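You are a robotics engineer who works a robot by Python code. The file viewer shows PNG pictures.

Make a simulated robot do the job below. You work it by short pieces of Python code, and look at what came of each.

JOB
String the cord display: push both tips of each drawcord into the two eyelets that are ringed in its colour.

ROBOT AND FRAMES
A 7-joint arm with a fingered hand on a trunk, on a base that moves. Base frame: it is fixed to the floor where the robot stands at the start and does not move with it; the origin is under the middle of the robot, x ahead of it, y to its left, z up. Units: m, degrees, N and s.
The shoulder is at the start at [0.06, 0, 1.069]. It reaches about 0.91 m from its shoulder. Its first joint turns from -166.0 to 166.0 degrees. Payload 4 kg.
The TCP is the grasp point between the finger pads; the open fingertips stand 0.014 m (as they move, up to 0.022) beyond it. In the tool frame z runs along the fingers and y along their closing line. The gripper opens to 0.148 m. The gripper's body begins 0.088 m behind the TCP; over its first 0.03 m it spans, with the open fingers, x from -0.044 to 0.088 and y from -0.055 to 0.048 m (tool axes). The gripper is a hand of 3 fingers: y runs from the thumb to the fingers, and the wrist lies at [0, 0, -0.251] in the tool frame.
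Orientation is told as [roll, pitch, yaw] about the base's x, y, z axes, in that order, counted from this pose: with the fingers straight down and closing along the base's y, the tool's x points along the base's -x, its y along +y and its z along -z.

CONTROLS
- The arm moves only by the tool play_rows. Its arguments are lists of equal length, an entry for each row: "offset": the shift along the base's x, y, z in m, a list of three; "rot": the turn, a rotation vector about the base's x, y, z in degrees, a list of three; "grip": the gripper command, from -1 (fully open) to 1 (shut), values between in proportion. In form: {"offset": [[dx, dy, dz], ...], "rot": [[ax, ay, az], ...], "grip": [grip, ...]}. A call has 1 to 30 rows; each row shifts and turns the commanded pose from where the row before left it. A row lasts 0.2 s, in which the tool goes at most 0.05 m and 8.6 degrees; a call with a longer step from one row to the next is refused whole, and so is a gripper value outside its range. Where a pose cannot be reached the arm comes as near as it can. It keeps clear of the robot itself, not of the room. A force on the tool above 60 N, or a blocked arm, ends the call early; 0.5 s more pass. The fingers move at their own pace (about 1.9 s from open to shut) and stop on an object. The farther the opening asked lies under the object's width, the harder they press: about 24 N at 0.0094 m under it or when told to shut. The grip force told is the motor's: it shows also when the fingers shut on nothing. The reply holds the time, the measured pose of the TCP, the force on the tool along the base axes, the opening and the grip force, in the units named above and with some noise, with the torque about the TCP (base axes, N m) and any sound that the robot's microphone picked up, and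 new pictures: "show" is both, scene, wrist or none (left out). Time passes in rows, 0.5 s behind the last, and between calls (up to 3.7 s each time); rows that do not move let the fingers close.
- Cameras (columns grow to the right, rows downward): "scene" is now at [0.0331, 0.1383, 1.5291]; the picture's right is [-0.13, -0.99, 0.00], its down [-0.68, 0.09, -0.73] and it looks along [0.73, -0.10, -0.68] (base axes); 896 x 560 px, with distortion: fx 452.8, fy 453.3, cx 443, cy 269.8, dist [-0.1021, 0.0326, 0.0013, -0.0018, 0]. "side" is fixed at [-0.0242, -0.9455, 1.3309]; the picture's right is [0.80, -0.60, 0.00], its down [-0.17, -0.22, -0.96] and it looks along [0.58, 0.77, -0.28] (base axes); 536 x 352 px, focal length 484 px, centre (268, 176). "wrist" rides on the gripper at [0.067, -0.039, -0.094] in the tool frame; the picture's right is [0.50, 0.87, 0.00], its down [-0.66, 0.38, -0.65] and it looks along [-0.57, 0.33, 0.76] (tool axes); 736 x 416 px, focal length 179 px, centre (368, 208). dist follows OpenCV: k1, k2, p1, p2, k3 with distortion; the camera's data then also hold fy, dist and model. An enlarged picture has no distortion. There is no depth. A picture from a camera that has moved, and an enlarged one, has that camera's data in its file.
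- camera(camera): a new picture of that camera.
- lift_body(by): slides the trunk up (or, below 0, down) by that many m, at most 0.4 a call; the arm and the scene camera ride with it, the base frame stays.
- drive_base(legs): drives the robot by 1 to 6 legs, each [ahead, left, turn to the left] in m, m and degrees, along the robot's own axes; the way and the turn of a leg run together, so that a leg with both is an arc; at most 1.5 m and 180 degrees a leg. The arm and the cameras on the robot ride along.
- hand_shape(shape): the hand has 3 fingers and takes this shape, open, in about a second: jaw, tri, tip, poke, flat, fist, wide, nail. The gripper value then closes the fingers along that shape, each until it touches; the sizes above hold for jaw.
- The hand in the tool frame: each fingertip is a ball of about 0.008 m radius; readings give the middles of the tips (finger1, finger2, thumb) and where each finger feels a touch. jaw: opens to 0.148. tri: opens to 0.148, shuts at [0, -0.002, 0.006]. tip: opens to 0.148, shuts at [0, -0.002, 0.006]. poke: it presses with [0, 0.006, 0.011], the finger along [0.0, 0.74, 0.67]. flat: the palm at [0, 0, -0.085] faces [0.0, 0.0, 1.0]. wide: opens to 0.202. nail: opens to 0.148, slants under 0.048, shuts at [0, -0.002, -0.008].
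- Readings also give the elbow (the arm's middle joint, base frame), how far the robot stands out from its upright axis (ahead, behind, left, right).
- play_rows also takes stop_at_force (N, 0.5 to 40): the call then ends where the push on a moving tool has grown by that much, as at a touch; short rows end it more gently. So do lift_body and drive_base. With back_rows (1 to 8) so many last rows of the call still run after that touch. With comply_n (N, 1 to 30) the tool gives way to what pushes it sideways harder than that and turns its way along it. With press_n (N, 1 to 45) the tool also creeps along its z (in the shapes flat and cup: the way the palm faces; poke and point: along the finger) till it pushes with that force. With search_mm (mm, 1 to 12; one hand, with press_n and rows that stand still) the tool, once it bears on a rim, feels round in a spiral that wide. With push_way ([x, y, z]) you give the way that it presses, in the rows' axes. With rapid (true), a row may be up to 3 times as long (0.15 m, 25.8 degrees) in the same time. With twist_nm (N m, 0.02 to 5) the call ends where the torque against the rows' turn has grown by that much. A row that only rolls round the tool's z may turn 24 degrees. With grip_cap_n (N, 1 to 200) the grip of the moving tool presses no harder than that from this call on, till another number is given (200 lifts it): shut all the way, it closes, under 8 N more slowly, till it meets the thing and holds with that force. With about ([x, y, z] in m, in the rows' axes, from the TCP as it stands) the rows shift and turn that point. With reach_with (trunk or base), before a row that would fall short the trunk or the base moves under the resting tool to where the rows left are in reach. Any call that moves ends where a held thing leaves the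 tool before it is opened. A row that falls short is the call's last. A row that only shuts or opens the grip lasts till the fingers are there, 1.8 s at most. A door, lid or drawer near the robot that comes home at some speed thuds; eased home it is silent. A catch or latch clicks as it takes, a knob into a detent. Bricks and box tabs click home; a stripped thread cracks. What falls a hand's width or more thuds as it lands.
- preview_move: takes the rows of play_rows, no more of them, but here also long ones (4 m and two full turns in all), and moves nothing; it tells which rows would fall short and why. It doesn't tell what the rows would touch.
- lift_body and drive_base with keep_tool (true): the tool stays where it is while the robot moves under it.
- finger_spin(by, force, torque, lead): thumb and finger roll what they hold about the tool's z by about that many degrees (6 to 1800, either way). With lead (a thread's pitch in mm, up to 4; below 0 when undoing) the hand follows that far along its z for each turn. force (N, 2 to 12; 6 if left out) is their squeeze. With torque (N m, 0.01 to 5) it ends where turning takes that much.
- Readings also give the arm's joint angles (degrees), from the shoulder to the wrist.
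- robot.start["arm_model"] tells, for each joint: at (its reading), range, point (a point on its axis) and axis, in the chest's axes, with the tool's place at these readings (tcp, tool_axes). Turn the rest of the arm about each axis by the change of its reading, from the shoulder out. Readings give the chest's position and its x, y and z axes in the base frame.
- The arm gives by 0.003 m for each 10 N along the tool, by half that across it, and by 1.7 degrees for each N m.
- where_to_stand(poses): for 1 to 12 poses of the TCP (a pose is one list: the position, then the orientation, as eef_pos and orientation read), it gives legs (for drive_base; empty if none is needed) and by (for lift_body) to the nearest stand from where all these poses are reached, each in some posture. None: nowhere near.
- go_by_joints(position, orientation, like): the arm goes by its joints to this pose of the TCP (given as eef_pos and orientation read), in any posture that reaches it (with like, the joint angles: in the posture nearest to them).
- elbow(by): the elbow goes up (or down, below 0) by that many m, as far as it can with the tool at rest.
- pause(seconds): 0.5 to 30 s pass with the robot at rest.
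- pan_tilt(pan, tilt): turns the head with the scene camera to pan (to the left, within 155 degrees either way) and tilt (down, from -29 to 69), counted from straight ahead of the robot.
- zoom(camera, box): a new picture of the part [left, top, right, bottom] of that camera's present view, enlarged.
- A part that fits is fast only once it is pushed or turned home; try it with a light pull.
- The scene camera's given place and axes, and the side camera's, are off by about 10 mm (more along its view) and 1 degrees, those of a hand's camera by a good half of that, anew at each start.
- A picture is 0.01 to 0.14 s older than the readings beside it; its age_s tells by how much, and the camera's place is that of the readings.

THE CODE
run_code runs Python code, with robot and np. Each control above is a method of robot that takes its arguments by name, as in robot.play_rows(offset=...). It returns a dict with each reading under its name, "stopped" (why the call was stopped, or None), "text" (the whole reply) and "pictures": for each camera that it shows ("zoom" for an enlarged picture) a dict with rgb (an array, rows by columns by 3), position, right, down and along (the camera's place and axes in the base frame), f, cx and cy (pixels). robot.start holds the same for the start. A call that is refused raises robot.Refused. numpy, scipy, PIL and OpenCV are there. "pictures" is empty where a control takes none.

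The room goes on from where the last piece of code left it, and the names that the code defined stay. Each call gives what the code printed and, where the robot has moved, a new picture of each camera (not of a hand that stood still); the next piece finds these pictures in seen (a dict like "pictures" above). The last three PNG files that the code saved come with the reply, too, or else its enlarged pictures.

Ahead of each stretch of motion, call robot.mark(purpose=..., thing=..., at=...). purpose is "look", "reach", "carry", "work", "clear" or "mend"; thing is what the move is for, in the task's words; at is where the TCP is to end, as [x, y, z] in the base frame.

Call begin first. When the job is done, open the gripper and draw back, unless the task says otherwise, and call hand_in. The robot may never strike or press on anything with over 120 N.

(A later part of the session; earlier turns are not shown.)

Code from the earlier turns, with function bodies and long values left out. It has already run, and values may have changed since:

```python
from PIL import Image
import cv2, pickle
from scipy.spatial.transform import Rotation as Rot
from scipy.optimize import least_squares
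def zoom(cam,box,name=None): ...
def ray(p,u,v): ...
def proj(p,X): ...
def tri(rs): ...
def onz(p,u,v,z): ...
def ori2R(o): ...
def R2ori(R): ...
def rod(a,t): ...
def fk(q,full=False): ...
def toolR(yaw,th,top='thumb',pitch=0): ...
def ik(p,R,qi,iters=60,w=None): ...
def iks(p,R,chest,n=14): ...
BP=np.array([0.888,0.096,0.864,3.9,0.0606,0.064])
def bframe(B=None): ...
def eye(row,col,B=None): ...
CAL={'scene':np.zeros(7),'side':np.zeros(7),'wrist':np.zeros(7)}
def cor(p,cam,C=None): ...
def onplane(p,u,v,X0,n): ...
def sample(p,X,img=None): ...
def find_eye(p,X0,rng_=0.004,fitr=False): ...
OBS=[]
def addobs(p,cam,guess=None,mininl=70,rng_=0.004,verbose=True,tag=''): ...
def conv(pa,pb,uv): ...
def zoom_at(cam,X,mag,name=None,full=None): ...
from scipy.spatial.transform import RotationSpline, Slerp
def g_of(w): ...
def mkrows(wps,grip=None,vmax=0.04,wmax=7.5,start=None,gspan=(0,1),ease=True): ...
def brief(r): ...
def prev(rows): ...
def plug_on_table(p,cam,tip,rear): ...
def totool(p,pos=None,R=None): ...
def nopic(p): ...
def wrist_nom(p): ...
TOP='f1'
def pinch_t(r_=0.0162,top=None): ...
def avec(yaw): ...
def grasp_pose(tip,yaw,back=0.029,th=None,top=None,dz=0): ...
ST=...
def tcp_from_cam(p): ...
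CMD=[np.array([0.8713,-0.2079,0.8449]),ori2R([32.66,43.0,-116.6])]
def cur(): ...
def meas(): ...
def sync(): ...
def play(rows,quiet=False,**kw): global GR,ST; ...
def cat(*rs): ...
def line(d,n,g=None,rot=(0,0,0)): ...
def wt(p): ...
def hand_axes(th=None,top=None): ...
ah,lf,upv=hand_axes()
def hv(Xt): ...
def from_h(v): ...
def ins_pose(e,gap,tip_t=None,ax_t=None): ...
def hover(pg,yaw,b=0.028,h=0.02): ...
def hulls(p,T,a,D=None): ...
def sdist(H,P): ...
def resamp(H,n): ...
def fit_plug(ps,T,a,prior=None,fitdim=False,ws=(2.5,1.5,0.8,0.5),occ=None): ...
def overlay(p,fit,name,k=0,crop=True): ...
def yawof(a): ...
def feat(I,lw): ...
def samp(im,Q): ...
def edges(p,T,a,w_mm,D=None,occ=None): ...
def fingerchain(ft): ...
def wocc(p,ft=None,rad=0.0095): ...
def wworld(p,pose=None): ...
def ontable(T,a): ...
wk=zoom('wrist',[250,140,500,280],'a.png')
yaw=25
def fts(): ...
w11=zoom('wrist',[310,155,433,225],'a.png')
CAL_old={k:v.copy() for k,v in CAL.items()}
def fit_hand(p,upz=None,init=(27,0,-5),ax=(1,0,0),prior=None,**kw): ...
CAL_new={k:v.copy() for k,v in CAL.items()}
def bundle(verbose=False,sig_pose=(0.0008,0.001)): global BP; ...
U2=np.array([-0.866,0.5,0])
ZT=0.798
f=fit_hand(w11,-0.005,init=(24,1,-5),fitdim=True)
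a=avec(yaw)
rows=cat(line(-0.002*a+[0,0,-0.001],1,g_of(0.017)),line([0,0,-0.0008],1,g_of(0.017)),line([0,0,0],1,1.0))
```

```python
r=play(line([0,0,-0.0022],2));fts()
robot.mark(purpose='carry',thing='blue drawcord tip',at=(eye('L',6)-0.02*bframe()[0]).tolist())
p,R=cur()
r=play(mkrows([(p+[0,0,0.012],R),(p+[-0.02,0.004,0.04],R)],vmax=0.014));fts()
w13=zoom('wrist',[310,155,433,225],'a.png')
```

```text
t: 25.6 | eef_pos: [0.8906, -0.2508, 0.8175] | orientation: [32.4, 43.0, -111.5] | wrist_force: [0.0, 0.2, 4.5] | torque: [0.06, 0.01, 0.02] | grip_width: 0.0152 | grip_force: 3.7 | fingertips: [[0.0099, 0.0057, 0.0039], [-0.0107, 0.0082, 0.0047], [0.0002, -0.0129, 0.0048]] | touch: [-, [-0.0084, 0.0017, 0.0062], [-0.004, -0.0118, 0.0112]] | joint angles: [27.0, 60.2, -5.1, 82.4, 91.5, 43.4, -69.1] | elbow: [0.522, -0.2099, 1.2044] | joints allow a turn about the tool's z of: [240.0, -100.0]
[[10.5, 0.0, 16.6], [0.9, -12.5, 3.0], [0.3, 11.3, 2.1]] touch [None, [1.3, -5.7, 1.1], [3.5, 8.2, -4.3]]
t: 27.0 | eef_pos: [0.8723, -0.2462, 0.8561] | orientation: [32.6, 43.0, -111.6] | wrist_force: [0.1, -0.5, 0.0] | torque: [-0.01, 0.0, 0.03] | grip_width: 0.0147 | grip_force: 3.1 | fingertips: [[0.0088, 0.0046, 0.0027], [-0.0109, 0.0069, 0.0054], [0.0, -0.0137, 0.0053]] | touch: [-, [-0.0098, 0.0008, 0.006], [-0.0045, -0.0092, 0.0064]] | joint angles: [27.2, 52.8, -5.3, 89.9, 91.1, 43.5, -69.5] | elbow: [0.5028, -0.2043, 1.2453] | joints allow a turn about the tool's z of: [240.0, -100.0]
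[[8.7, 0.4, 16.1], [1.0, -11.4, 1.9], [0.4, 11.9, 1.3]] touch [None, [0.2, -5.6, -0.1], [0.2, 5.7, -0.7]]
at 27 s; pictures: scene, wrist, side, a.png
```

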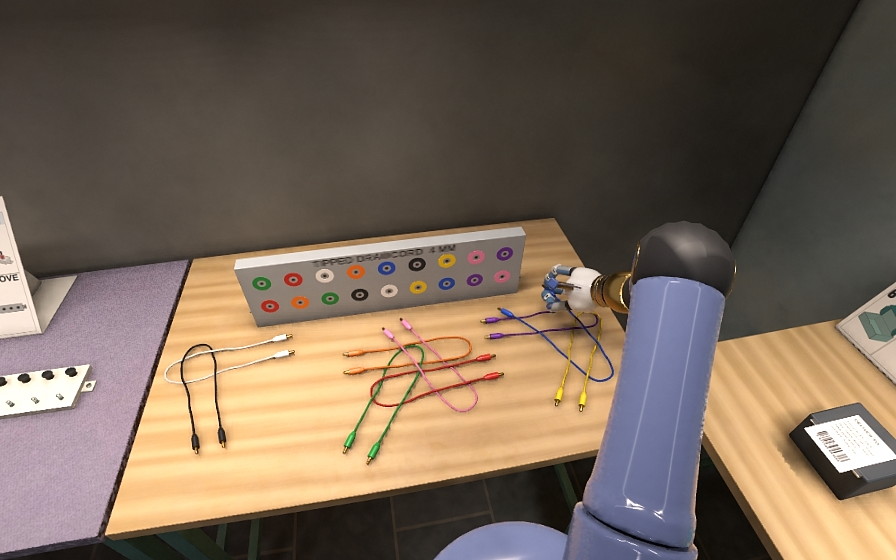

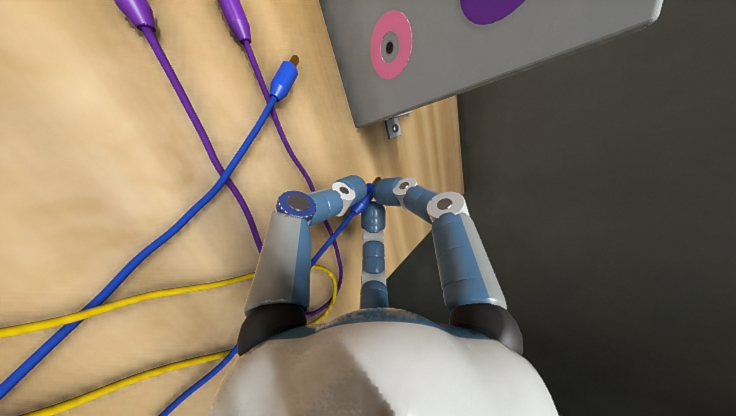

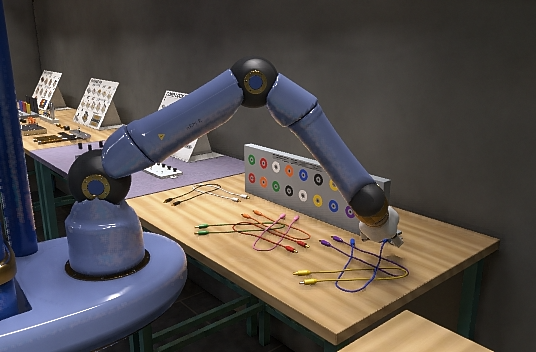

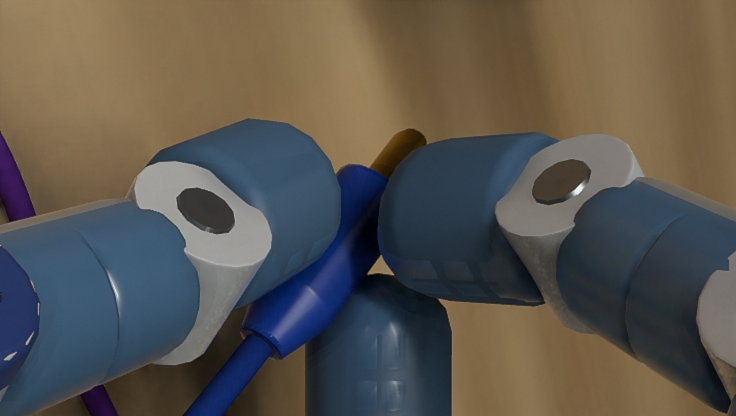

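```python
DIM=np.array([0.0112,0.0188,0.0078,0.0054,0.003,0.00243])
def pinch_prior():
    ft=np.array(ST['fingertips']);k=(1,2) if TOP=='f1' else (0,1);f1_,f2_=ft[k[0]],ft[k[1]];m=(f1_+f2_)/2;d=(f2_-f1_);L=np.linalg.norm(d);d/=L
    def pr(T,a):
        c=T+a*((m-T)@a);return [(c-m)@d/0.0004,((c-m)@upv+0.0035)/0.0012,a@d/0.03]
    return pr
f=fit_hand(w13,init=(26,0,0),ax=(1,0,0.05),prior=pinch_prior(),rad=0.008);overlay(f['q'],f,'a.png')
```

```text
tip [26.3  0.3 -0.9] at 27 [-0.7 -0.1 -1.5] yaw 0.9 pitch 1.2 66 57
at 27 s; pictures: a.png
```

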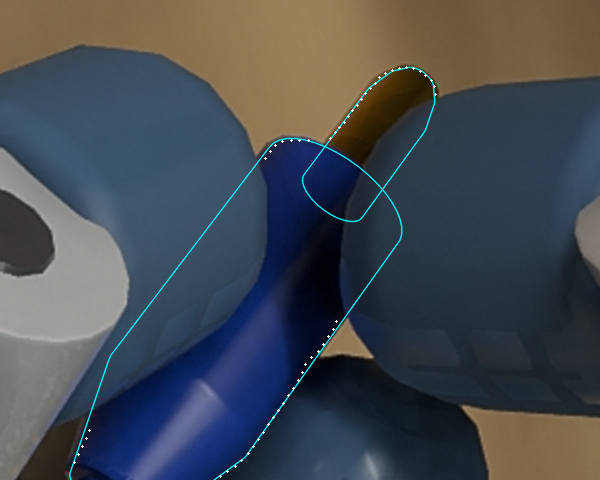

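```python
TIP_T,AX_T=f['T'],f['a']
E=('L',6);pi_,Ri=ins_pose(E,0.008);p,R=cur();n=bframe()[0]
def slerpR(Ra,Rb,t): return Slerp([0,1],Rot.from_matrix([Ra,Rb]))(t).as_matrix()
rows=mkrows([((p+pi_)/2-0.018*n+[0,0,0.012],slerpR(R,Ri,0.55)),(pi_,Ri)],vmax=0.035)
r=play(rows);fts()
w14=zoom('wrist',[320,145,443,215],'a.png');d14=zoom_at('side',eye(*E),6,'b.png');s14=zoom_at('scene',eye(*E),6,'c.png')
w14b=zoom('wrist',[330,0,690,204]);addobs(w14b,'wrist',rng_=0.005);addobs(w14,'wrist',mininl=40)
```

```text
t: 29.2 | eef_pos: [0.8828, -0.0274, 0.8648] | orientation: [32.0, 42.1, -134.9] | wrist_force: [-1.0, 0.5, 0.6] | torque: [-0.03, -0.05, 0.0] | grip_width: 0.0147 | grip_force: 3.0 | fingertips: [[0.0088, 0.0046, 0.0027], [-0.0103, 0.0066, 0.0049], [0.0, -0.0137, 0.0053]] | touch: [-, [-0.0088, 0.0007, 0.006], [-0.004, -0.0088, 0.0069]] | joint angles: [-22.1, 45.4, -22.4, 108.8, 163.7, 24.1, -90.5] | elbow: [0.4949, 0.019, 1.2802] | joints allow a turn about the tool's z of: [260.0, -180.0]
[[8.7, 0.4, 16.1], [0.8, -10.9, 2.5], [0.4, 11.9, 1.3]] touch [None, [0.7, -5.0, 0.5], [1.0, 5.6, -0.5]]
wrist [('U5', 124, (1.9, -1.3)), ('U6', 141, (2.5, -1.3)), ('L5', 109, (1.9, -1.8)), ('L6', 82, (2.6, -2.1))]
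wrist [('L6', 87, (2.5, -2.1))]
at 29 s; pictures: scene, wrist, side, a.png, b.png, c.png
```

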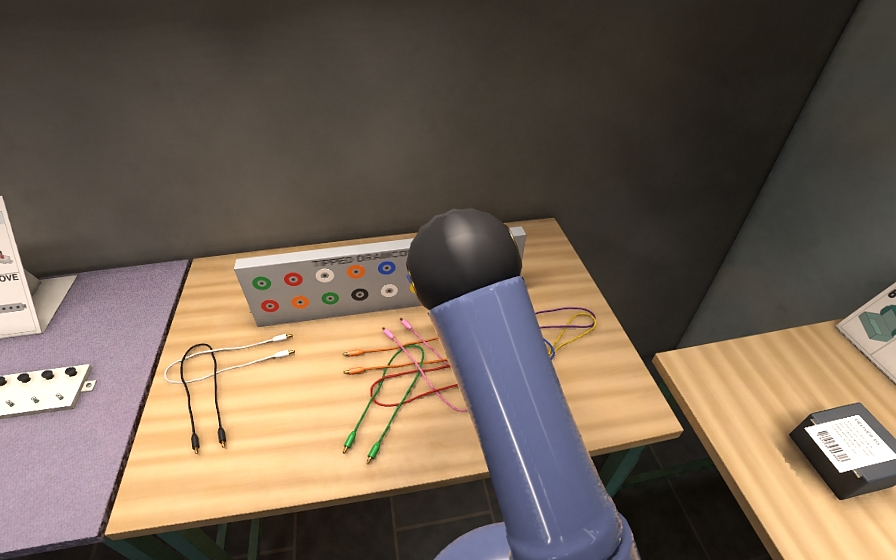

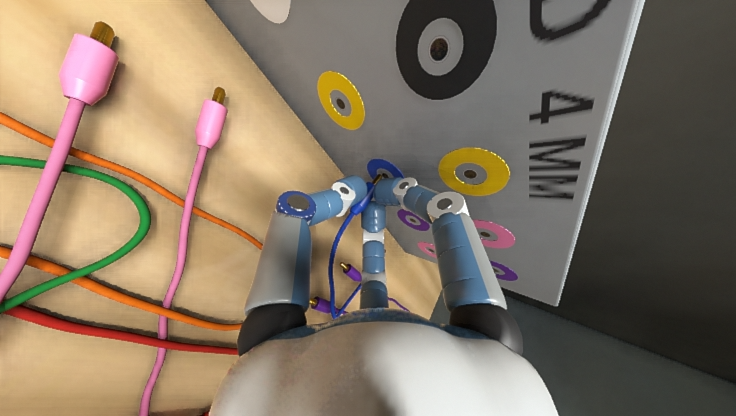

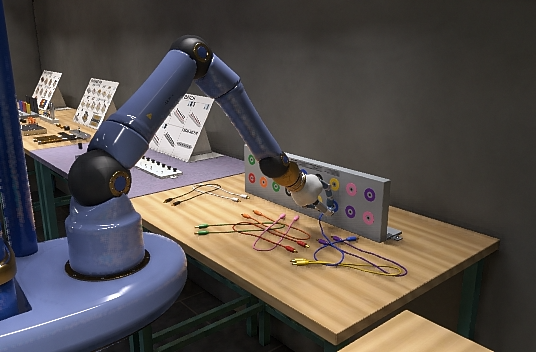

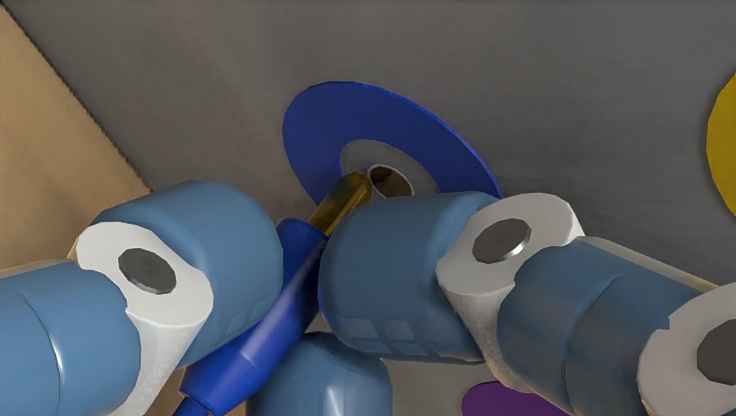

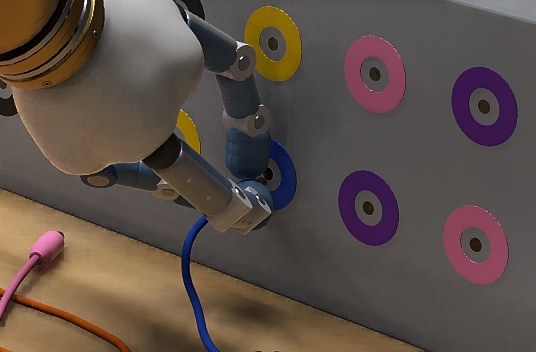

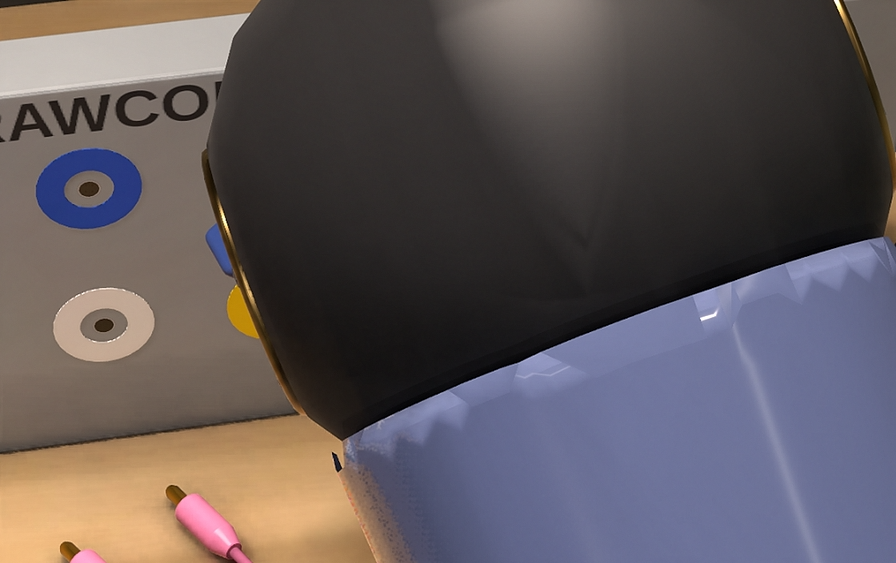

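```python
def board_in_tool(obs):
    # tool pose (p,R) in the board-calibrated world from wrist eyelet observations
    p0,R0_=tcp_from_cam(obs[0]['p'])
    def res(x):
        p=p0+x[:3]/1000;R=Rot.from_rotvec(x[3:]/1000).as_matrix()@R0_;out=[x[:3]/2.5,x[3:]/2.5]
        for o in obs:
            q=wt(o['p']);X=(np.array([eye(*e) for e in o['e']])-p)@R
            out.append(((proj(q,X)-o['uv'])/q['f']*np.linalg.norm(X-q['position'],axis=1)[:,None]).ravel()/0.00015)
        return np.concatenate(out)
    s=least_squares(res,np.zeros(6),loss='soft_l1');print('pose fix mm/mrad',s.x.round(1),'max res',np.abs(s.fun[6:]).max().round(1))
    return p0+s.x[:3]/1000,Rot.from_rotvec(s.x[3:]/1000).as_matrix()@R0_
def bv(d): n,r_,u=bframe();return np.round(np.array([d@n,d@r_,d@u])*1000,1)
pt,Rt=board_in_tool(OBS[-2:])
f=fit_hand(w14,init=(26,0,-1),prior=pinch_prior(),rad=0.008);overlay(f['q'],f,'a.png')
d=eye(*E)-(pt+Rt@f['T']);print('hole - tip (in,right,up)',bv(d),'axis',bv(Rt@f['a'])/1000, cur()[0]-pt)
bundle(True)
pt,Rt=board_in_tool(OBS[-2:])
f=fit_hand(w14,init=(26,0,-1),prior=pinch_prior(),rad=0.008)
d=eye(*E)-(pt+Rt@f['T']);print('hole - tip (in,right,up)',bv(d),'axis',bv(Rt@f['a'])/1000, cur()[0]-pt)
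```

```text
pose fix mm/mrad [ 0.8  1.8  0.9 -0.1 -0.3  0.9] max res 0.6
tip [26.7  0.4 -2.1] at 27 [-0.3  0.2 -1.5] yaw 0.4 pitch -1.3 57 41 
hole - tip (in,right,up) [4.4 2.5 2.8] axis [ 0.9991  0.0116 -0.0392] [-0.003  -0.0028  0.0017]
board [0.9067 0.0996 0.8555 3.4203 0.062  0.065 ] sd [0.0009 0.001  0.0006 0.1007 0.0001 0.0002] rms 0.3781723054294189
scene [-0.003   0.0002 -0.0035  0.0145 -0.0003 -0.0014 -0.    ] sd [0.002  0.0022 0.0026 0.0021 0.0018 0.0013 0.001 ]
side [ 0.005   0.0076  0.0018 -0.0031 -0.0004  0.0014 -0.    ] sd [0.0045 0.0044 0.0045 0.0026 0.0028 0.0027 0.001 ]
wrist [-0.0024  0.0015 -0.0088  0.0031 -0.0075  0.0065 -0.0003] sd [0.0002 0.0006 0.0011 0.0011 0.0011 0.001  0.0009]
scene 12 res mm 0.1 [0.1 0.3 0. ]
scene 12 res mm 0.09 [0.1 0.3 0. ]
side 18 res mm 0.16 [ 0.  -0.1 -0.1]
wrist 14 res mm 0.16 [-0.1 -1.1 -0.1]
scene 10 res mm 0.07 [-0.1 -0.   0. ]
scene 11 res mm 0.09 [-0.1 -0.   0. ]
wrist 16 res mm 0.24 [ 0.5 -1.9  0. ]
wrist 3 res mm 0.11 [-0.   1.3  0.2]
wrist 2 res mm 0.11 [-1.1 -0.4 -0.9]
wrist 3 res mm 0.05 [-0.1  1.3  0.3]
scene 4 res mm 0.1 [-0.1 -0.   0. ]
scene 10 res mm 0.07 [ 0.1 -0.4 -0.1]
wrist 5 res mm 0.13 [ 0.7 -0.2 -1.1]
wrist 3 res mm 2.11 [[0.5, 2.1], [-0.0, -0.1], [-1.5, 2.1]]
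wrist 1 res mm 5.71 [[0.2, 5.7]]
wrist 4 res mm 0.12 [0.5 1.4 0.7]
wrist 1 res mm 0.08 [0.5 1.4 0.7]
pose fix mm/mrad [ 0.5  1.4  0.7 -0.3 -0.4  0.9] max res 0.6
tip [26.9  1.1 -1.1] at 27 [-0.   0.3 -1.6] yaw 1.8 pitch 1.0 57 42 
hole - tip (in,right,up) [4.1 2.9 2.1] axis [ 0.9999 -0.0134  0.0013] [-0.0027 -0.0024  0.0019]
at 29 s; pictures: a.png
```

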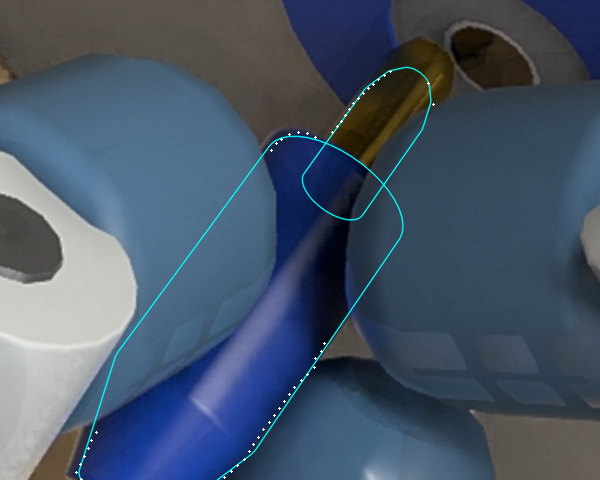

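```python
f=fit_hand(w14,init=(29,1.5,-2),prior=pinch_prior(),rad=0.008,ws=(1.2,0.8,0.5));i1=overlay(f['q'],f,None)
d=eye(*E)-(pt+Rt@f['T']);print('hole - tip (in,right,up)',bv(d),'axis',bv(Rt@f['a'])/1000)
def crop(p,c,s=4,w=150,h=120,gam=0.6):
    l=int(np.clip(c[0]-w/2,0,p['rgb'].shape[1]-w));t=int(np.clip(c[1]-h/2,0,p['rgb'].shape[0]-h))
    return cv2.resize((255*(p['rgb'][t:t+h,l:l+w]/255.)**gam).astype(np.uint8),None,fx=s,fy=s,interpolation=cv2.INTER_CUBIC)
Image.fromarray(np.vstack([np.hstack([i1,crop(d14,(262,175),8,75,60)]),np.hstack([crop(w14,(340,205)),crop(w13,(400,145))])])).save('a.png')
```

```text
tip [29.   0.9 -1.1] at 27 [ 2.   0.4 -1.9] yaw 1.2 pitch 1.8 30 21 
hole - tip (in,right,up) [2.1 2.7 2.1] axis [ 0.9999 -0.0035  0.0148]
at 29 s; pictures: a.png
```

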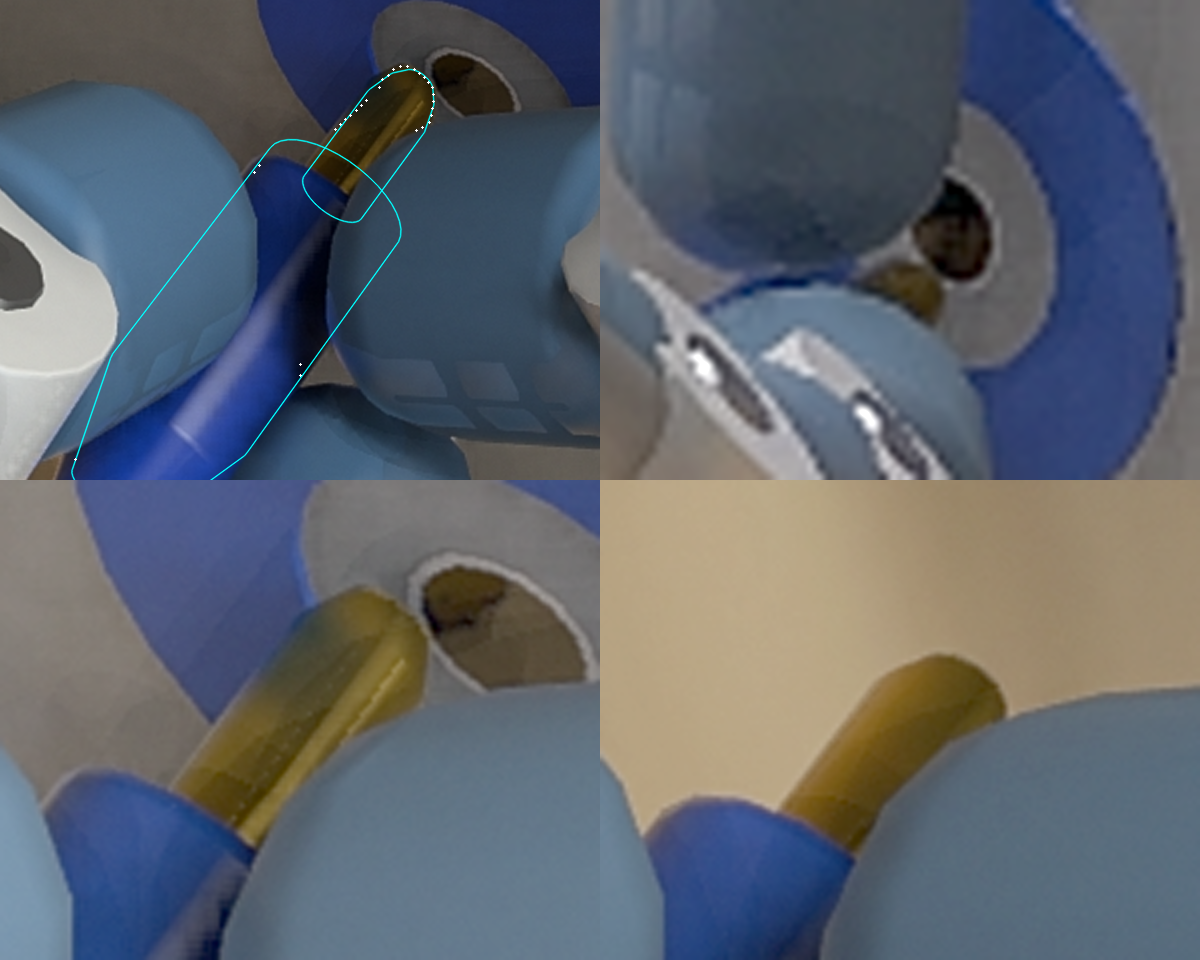

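```python
def rel_tri(views,X0):
    rs=[]
    for pc,hole,pin in views:
        uv=proj(pc,X0)[0]+np.array(pin)-np.array(hole);rs.append(ray(pc,*uv))
    X,e=tri(rs);return bv(X0-X),np.round(np.array(e)*1000,2)
print(rel_tri([(wworld(w14,(pt,Rt)),(391,183),(363,178)),(cor(d14,'side'),(268,173.5),(264.6,181.5))],eye(*E)))
n,rv,uv_=bframe()
def B3(i,r_,u): n,rv,uv_=bframe();return (i*n+r_*rv+u*uv_)/1000
robot.mark(purpose='work',thing='blue drawcord tip into the lower blue eyelet',at=(cur()[0]+B3(13,2,3)).tolist())
r=play(cat(line(B3(-0.5,1.9,3.1),1),line(B3(8,0,0),6)),stop_at_force=3);fts()
w15=zoom('wrist',[320,145,443,215],'a.png');d15=zoom_at('side',eye(*E),6,'b.png')
```

```text
(array([0.5, 1.5, 4.3]), array([0.09, 0.09]))
t: 31.1 | eef_pos: [0.8857, -0.0294, 0.8692] | orientation: [32.1, 42.1, -134.9] | wrist_force: [-0.6, 0.7, 0.1] | torque: [-0.05, -0.03, 0.0] | grip_width: 0.0017 | grip_force: 0.1 | fingertips: [[0.0081, 0.0033, 0.006], [-0.0081, 0.0043, 0.0053], [0.0001, -0.0089, 0.0062]] | joint angles: [-26.8, 47.1, -29.2, 108.1, 156.6, 25.0, -79.9] | elbow: [0.494, 0.038, 1.2782] | joints allow a turn about the tool's z of: [260.0, -180.0] | stopped in row 7: the held thing left the tool; the commanded pose is now the measured one
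cmd [ 0.8873 -0.0285  0.8688]
[[10.5, 1.2, 13.1], [1.6, -7.8, 2.9], [2.6, 7.8, 2.7]] touch []
at 31 s; pictures: scene, wrist, side, a.png, b.png
```

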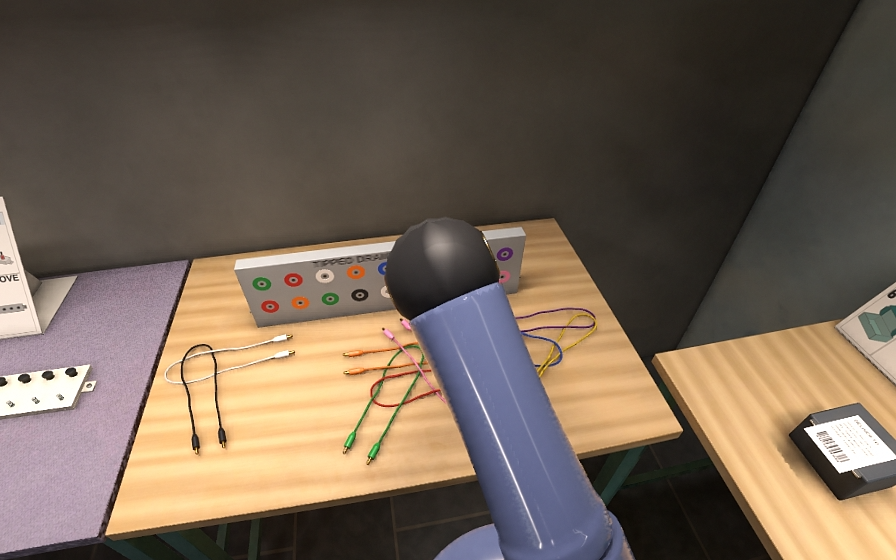

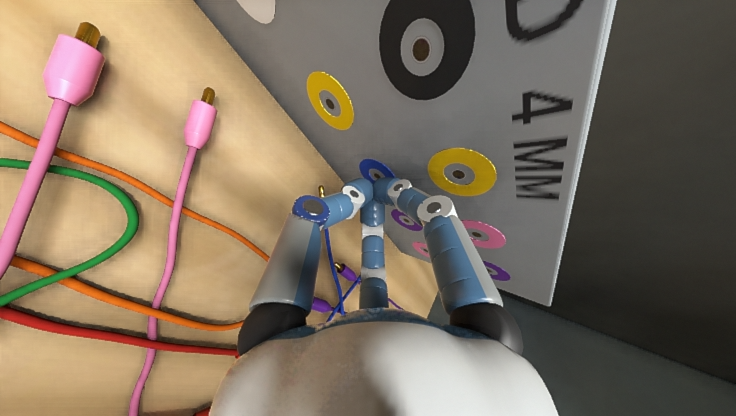

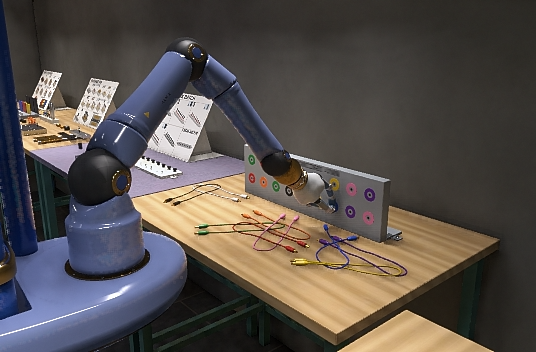

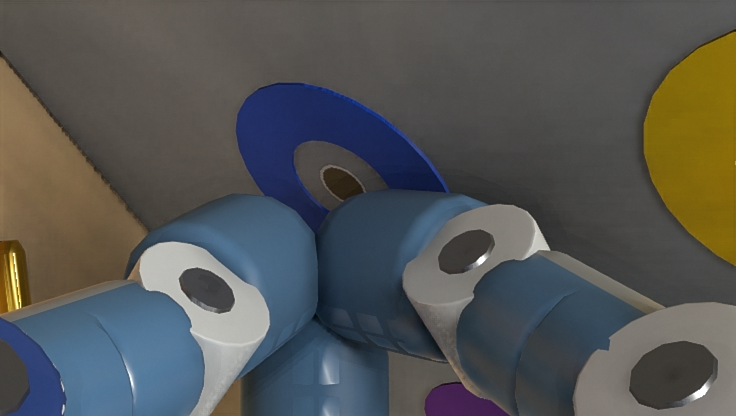

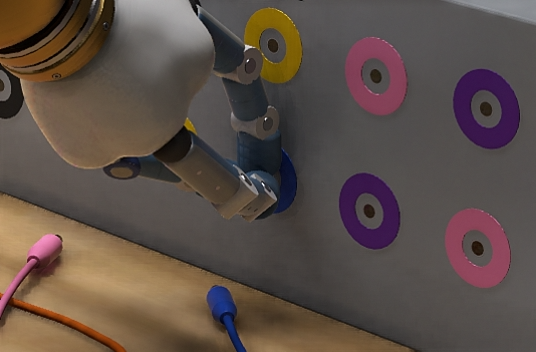

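```python
w16=zoom('wrist',[270,160,430,340],'a.png');d16=zoom_at('side',[0.80,-0.1,0.8],3.5,'b.png')
print(onz(cor(w15,'wrist'),10,241,0.8035),onz(cor(d15,'side'),229,318,0.8035),onz(cor(d15,'side'),218,294,0.8035))
```

```text
[ 0.8893 -0.0159  0.8035] [ 0.8673 -0.0488  0.8035] [ 0.8837 -0.0243  0.8035]
at 31 s; pictures: a.png, b.png
```

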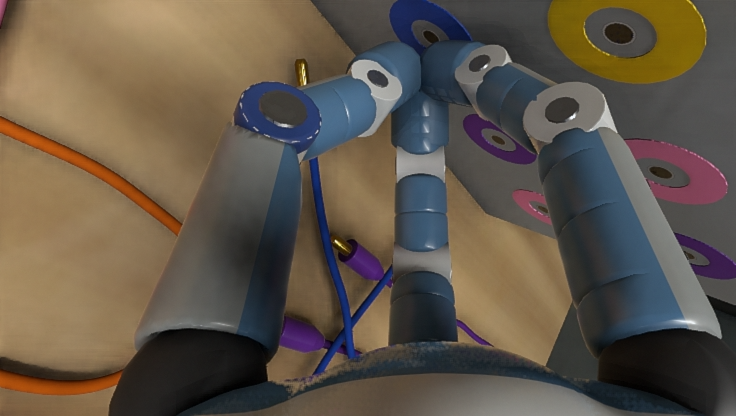

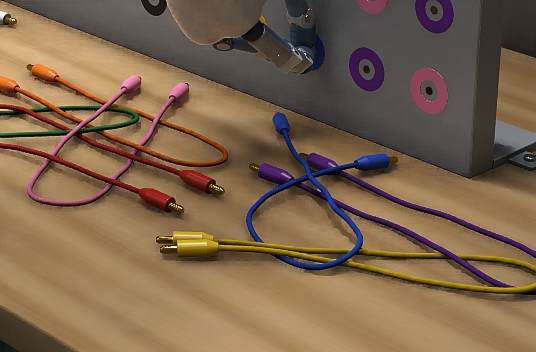

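```python
def chest(): return np.array(ST['chest position']),np.array(ST['chest axes']).T
def ikw(p,R,qi):
    c,Rc=chest();return ik(Rc.T@(p-c),Rc.T@R,qi)
def body_pts(q,op=0.03):
    c,Rc=chest();p,R,pts,_=fk(q,True);p=c+Rc@p;R=Rc@R;pts=c+pts@Rc.T;r_=0.008+op/2
    ft=[r_*np.array(u)+[0,0,0.006] for u in([0.866,0.5,0],[-0.866,0.5,0],[0,-1,0])]
    L=[(p+R@x,0.010) for ch in fingerchain(ft) for x in ch[::3]]
    L+=[(p+R@np.array([0,0,z]),r) for z,r in((-0.11,0.048),(-0.15,0.036),(-0.2,0.04),(-0.251,0.045))]+[(p+R@np.array([0.073,-0.042,-0.1]),0.02)]
    L+=[(x,0.045) for x in np.linspace(pts[3],pts[5],6)]
    return np.array([x for x,_ in L]),np.array([r for _,r in L])
def clearance(q,op=0.03):
    X,r_=body_pts(q,op);n,rv,u=bframe();d=X-eye('L',4);L=np.stack([d@n,d@rv,X[:,2]],1)
    lo=np.array([0,-0.29,ZT]);hi=np.array([0.035,0.29,0.967]);db=np.linalg.norm(np.maximum(0,np.maximum(lo-L,L-hi)),axis=1)-r_
    return db.min(),(X[:,2]-r_-ZT).min()
def jpath(qa,qb,op=0.03):
    cl=np.array([clearance(qa+(qb-qa)*t,op) for t in np.linspace(0,1,25)]);print('joint path: board %.3f table %.3f'%tuple(cl.min(0)),'to',qb.round(0));return cl
TH=56;ah,lf,upv=hand_axes()
tip=np.array([0.889,-0.016,0.8035]);yaw=56;pg,Rg=grasp_pose(tip,yaw,back=0.028)
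p,R=cur();q=np.array(ST['joint angles'])
pm=pg-0.09*avec(yaw)+[-0.03,0,0.09]
qa,ok=ikw(p+B3(-70,20,50),R,q);print(qa.round(0),ok)
for t in (0.06,0.09):
    pm=pg-0.07*avec(yaw)+[-0.02,0,t]
    qb,ok=ikw(pm,Rg,[35,62,15,90,-105,-45,110]);print(ok);cl=jpath(qa,qb);cl=jpath(q,qb)
```

```text
[-30.  34. -34. 124. 154.  28. -83.] True
True
joint path: board -0.002 table 0.001 to [  35.   50.   14.   96. -113.  -49.  105.]
joint path: board -0.010 table -0.033 to [  35.   50.   14.   96. -113.  -49.  105.]
True
joint path: board -0.008 table 0.012 to [  35.   47.   14.   97. -114.  -51.  109.]
joint path: board -0.010 table -0.023 to [  35.   47.   14.   97. -114.  -51.  109.]
at 31 s; pictures: none, as the robot has not moved
```

```python
pa=p+B3(-90,30,90);qa,ok=ikw(pa,R,q);pm=pg-0.07*avec(yaw)+[-0.04,0,0.13]
qb,ok2=ikw(pm,Rg,[35,62,15,90,-105,-45,110]);cl=jpath(qa,qb);print(ok,ok2)
def gbj(p,R,like):
    global ST
    r=robot.go_by_joints(position=list(map(float,p)),orientation=list(map(float,R2ori(R))),like=list(map(float,like)));ST=r;brief(r);CMD[0]=np.array(p);CMD[1]=R.copy();return r
if cl.min()>0.022:
    robot.mark(purpose='mend',thing='blue drawcord tip',at=pg.tolist())
    r=play(mkrows([(p+B3(-35,8,22),R),(pa,R)],g_of(0.028)))
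    q=np.array(ST['joint angles']);qb,_=ikw(pm,Rg,qb);cl=jpath(q,qb)
    if cl.min()>0.015: gbj(pm,Rg,qb)
```

```text
joint path: board 0.010 table 0.067 to [  36.   40.   14.  101. -115.  -53.  111.]
True True
at 31 s; pictures: none, as the robot has not moved
```

```python
pa=p+B3(-115,30,70);qa,ok=ikw(pa,R,q);pm=pg-0.07*avec(yaw)+[-0.06,0,0.11]
qb,ok2=ikw(pm,Rg,[35,62,15,90,-105,-45,110]);cl=jpath(qa,qb);print(ok,ok2)
if cl.min()>0.025:
    robot.mark(purpose='mend',thing='blue drawcord tip',at=pg.tolist())
    r=play(mkrows([(pa,R)],g_of(0.028)))
    q=np.array(ST['joint angles']);qb,_=ikw(pm,Rg,qb);cl=jpath(q,qb)
    if cl.min()>0.015: gbj(pm,Rg,qb)
```

```text
joint path: board 0.036 table 0.030 to [  38.   40.   15.  106. -113.  -51.  105.]
True True
t: 33.1 | eef_pos: [0.7746, -0.0635, 0.9384] | orientation: [32.1, 42.1, -134.9] | wrist_force: [-1.0, 0.1, -0.4] | torque: [0.02, 0.01, 0.02] | grip_width: 0.0295 | grip_force: 0.1 | fingertips: [[0.0191, 0.0107, 0.0061], [-0.0193, 0.0108, 0.0056], [0.0004, -0.0222, 0.0054]] | joint angles: [-38.6, 28.2, -44.6, 132.5, 149.6, 30.4, -80.5] | elbow: [0.4039, 0.0255, 1.357] | joints allow a turn about the tool's z of: [270.0, -180.0]
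joint path: board 0.040 table 0.025 to [  38.   40.   15.  106. -113.  -51.  105.]
t: 38.4 | eef_pos: [0.7743, -0.0975, 0.925] | orientation: [36.2, 46.0, -78.5] | wrist_force: [0.4, 0.1, -0.2] | torque: [0.03, 0.01, -0.01] | grip_width: 0.0294 | grip_force: 0.0 | fingertips: [[0.0191, 0.0107, 0.0061], [-0.0193, 0.0108, 0.0056], [0.0001, -0.0216, 0.0062]] | joint angles: [37.1, 39.5, 13.6, 105.9, -112.3, -51.8, 105.4] | elbow: [0.4465, -0.2067, 1.3066]
at 38 s; pictures: scene, wrist, side
```

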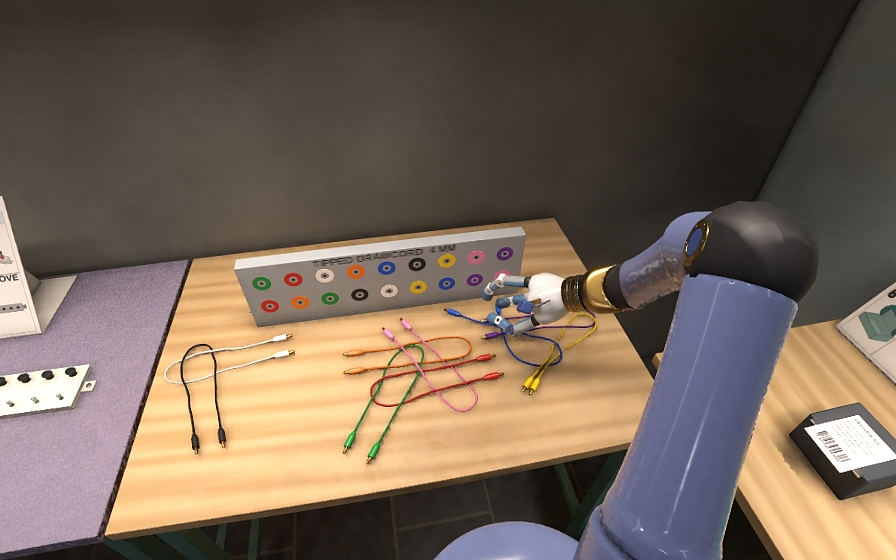

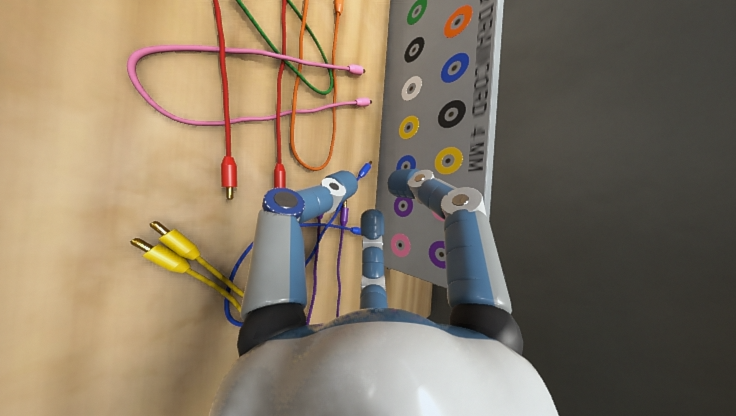

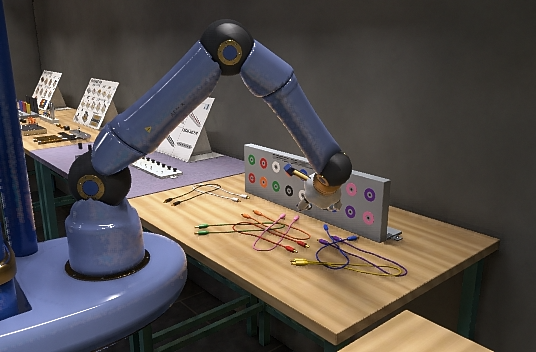

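```python
wa=zoom('wrist',[330,0,690,280]);addobs(wa,'wrist',rng_=0.005,verbose=False);print(len(OBS[-1]['e']))
bundle()
DIM=np.array([0.0115,0.019,0.0078,0.00545,0.003,0.00245])
def ontable(T,a): return [(T[2]-a[2]*0.022-ZT-0.0055)/0.0002,a[2]/0.015]
def best_pose(wp=None):
    wp=wp or robot.camera(camera='wrist')['pictures']['wrist']
    pc,Rc=tcp_from_cam(wp);pm_,Rm=meas();p,R=cur()
    return (pc+pm_+p)/3,Rot.from_matrix([Rc,Rm,R]).mean().as_matrix()
def find_on_table(tip,yaw,cam='scene',name='a.png',mag=6):
    tip=np.r_[tip[:2],ZT+0.0055];z=zoom_at(cam,tip-0.02*avec(yaw),mag)
    pc=wworld(z,best_pose(z)) if cam=='wrist' else cor(z,cam)
    f=fit_plug([pc],tip,avec(yaw),prior=ontable,ws=(4,3,2,1.2,0.7,0.5));f['q']=pc
    print(cam,'tip',f['T'],'yaw %.1f pitch %.1f'%(yawof(f['a']),np.degrees(np.arcsin(f['a'][2]))),f['n'],f['inl']);f['im']=overlay(pc,f,name);return f
f=find_on_table(tip,yaw)
tip,yaw=f['T'],yawof(f['a'])
if f['inl']>70:
    pg,Rg=grasp_pose(tip,yaw,back=0.028)
    r=play(mkrows([(hover(pg,yaw),Rg)],vmax=0.03))
    f=find_on_table(tip,yaw,'wrist','b.png');print(cur()[0],meas()[0],tcp_from_cam(f['q'] and robot.camera(camera='wrist')['pictures']['wrist'])[0])
```

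```text
12
board [0.9065 0.0997 0.8556 3.4179 0.0619 0.065 ] sd [0.0008 0.0009 0.0006 0.0802 0.0001 0.0001] rms 0.4355636351684402
scene [-0.003   0.0002 -0.0033  0.0145 -0.0003 -0.0013  0.    ] sd [0.0019 0.0021 0.0025 0.002  0.0016 0.001  0.001 ]
side [ 0.0049  0.0076  0.0023 -0.0031 -0.0004  0.0014 -0.    ] sd [0.0044 0.0044 0.0045 0.0025 0.0027 0.0027 0.001 ]
wrist [-0.0024  0.0014 -0.0091  0.0025 -0.0075  0.006  -0.    ] sd [0.0002 0.0005 0.001  0.0008 0.0009 0.0008 0.0009]
scene tip [ 0.8885 -0.0149  0.8036] yaw 57.2 pitch 0.3 140 127
t: 40.0 | eef_pos: [0.8593, -0.0619, 0.8324] | orientation: [36.6, 46.2, -77.1] | wrist_force: [-1.0, -0.3, -0.7] | torque: [0.02, 0.01, 0.01] | grip_width: 0.0294 | grip_force: 0.1 | fingertips: [[0.0191, 0.0107, 0.0061], [-0.0193, 0.0108, 0.0056], [0.0001, -0.0216, 0.0062]] | joint angles: [28.6, 59.5, 14.0, 85.6, -112.1, -47.1, 107.1] | elbow: [0.5226, -0.2074, 1.2083] | joints allow a turn about the tool's z of: [60.0, -310.0]
wrist tip [ 0.8903 -0.0135  0.8034] yaw 55.8 pitch -0.3 108 101
[ 0.858  -0.0622  0.836 ] [ 0.8593 -0.0619  0.8324] [ 0.8592 -0.0639  0.8332]
at 40 s; pictures: scene, wrist, side, a.png, b.png
```

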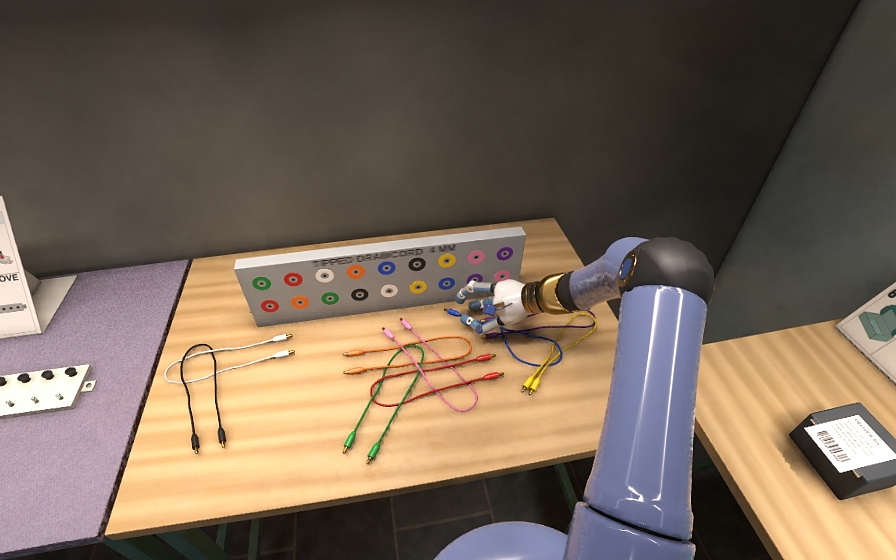

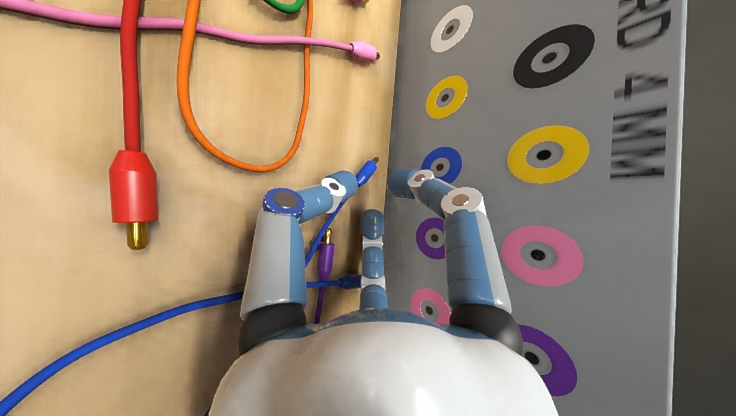

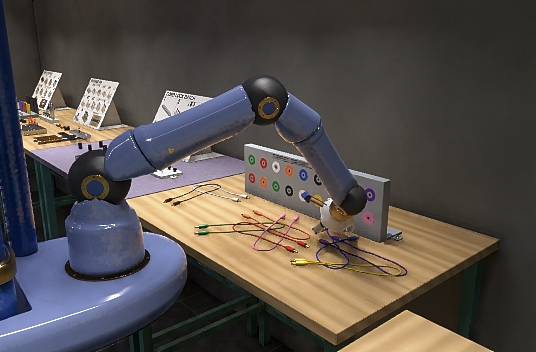

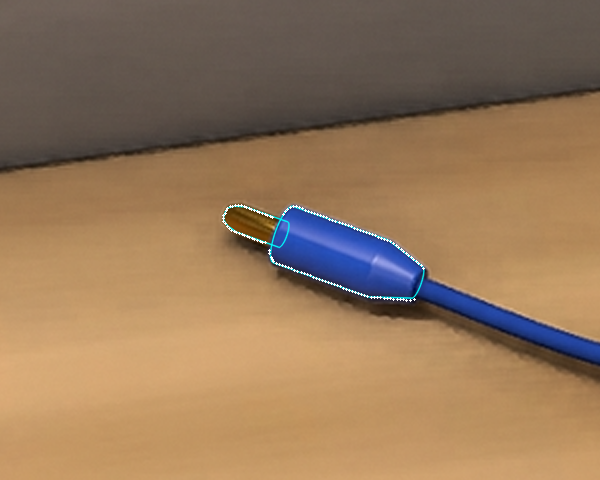

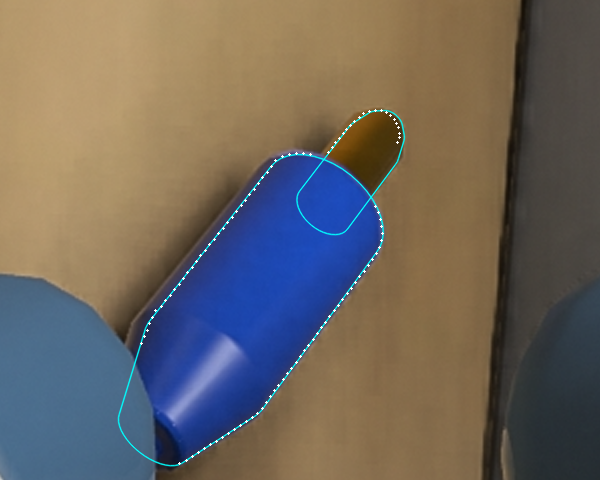

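```python
def locate(boxes=([330,0,690,204],[330,204,690,408]),keep=False):
    k=len(OBS)
    for b in boxes: addobs(zoom('wrist',b),'wrist',rng_=0.005,verbose=False,mininl=75)
    obs=OBS[k:]
    if not keep: del OBS[k:]
    ne=len({e for o in obs for e in o['e']});print('eyelets',ne)
    return board_in_tool(obs) if ne>=2 else best_pose()
pt,Rt=locate(keep=True);print(pt,R2ori(Rt));sync();print('sync',cur()[0])
CMD[0],CMD[1]=pt,Rt
zz=zoom_at('wrist',tip-0.02*avec(yaw),6);pc=wworld(zz,(pt,Rt));f=fit_plug([pc],f['T'],f['a'],prior=ontable,ws=(2,1.2,0.7,0.5));print(f['T'],yawof(f['a']))
tip,yaw=f['T'],yawof(f['a'])
def descend(tip,yaw,back=0.0275,op=0.024):
    pg,Rg=grasp_pose(tip,yaw,back=back)
    rows=cat(mkrows([(pg+[0,0,0.013]-0.008*avec(yaw),Rg),(pg+[0,0,0.005],Rg)],vmax=0.005),line([0,0,-0.009],9,g_of(op)))
    r=play(rows,stop_at_force=3);print('dz at touch',((cur()[0]-pg)*1000).round(1));fts();return r
r=descend(tip,yaw)
def wz(name=None): return zoom('wrist',[315,150,438,220],name)
w17=wz('a.png');f=fit_hand(w17,-0.0046,init=(27,0,-4.6))
```

```text
eyelets 9
pose fix mm/mrad [-0.7 -0.8 -0.4  1.2 -2.3 -1.2] max res 1.0
[ 0.8585 -0.0646  0.8328] [ 36.6854  46.1779 -76.968 ]
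sync [ 0.8577 -0.0625  0.836 ]
[ 0.8892 -0.0159  0.8033] 55.47898926458619
t: 43.4 | eef_pos: [0.8723, -0.0364, 0.8208] | orientation: [36.2, 45.7, -78.3] | wrist_force: [0.3, -0.9, 1.3] | torque: [0.01, 0.03, -0.01] | grip_width: 0.0245 | grip_force: 0.1 | fingertips: [[0.017, 0.0102, 0.0071], [-0.0172, 0.0106, 0.0064], [0.0001, -0.0202, 0.0057]] | touch: [-, -, [-0.0052, -0.0207, 0.015]] | joint angles: [25.6, 61.3, 14.7, 84.5, -109.4, -43.3, 106.7] | elbow: [0.5336, -0.1952, 1.2008] | joints allow a turn about the tool's z of: [60.0, -310.0] | stopped in row 15: the force on the tool changed by as much as was asked; the commanded pose now lies on the row's line, as far along as the tool got
cmd [ 0.8725 -0.0366  0.8205]
dz at touch [-0.9  2.1  4.6]
[[16.7, -0.3, 22.4], [-0.3, -17.8, -1.6], [-1.2, 17.5, -1.5]] touch [None, None, [3.9, 15.3, -10.7]]
tip [26.3  1.  -4.6] at 27 [-0.7  0.6 -4.6] yaw 1.0 pitch -0.1 103 64
at 43 s; pictures: scene, wrist, side, a.png
```

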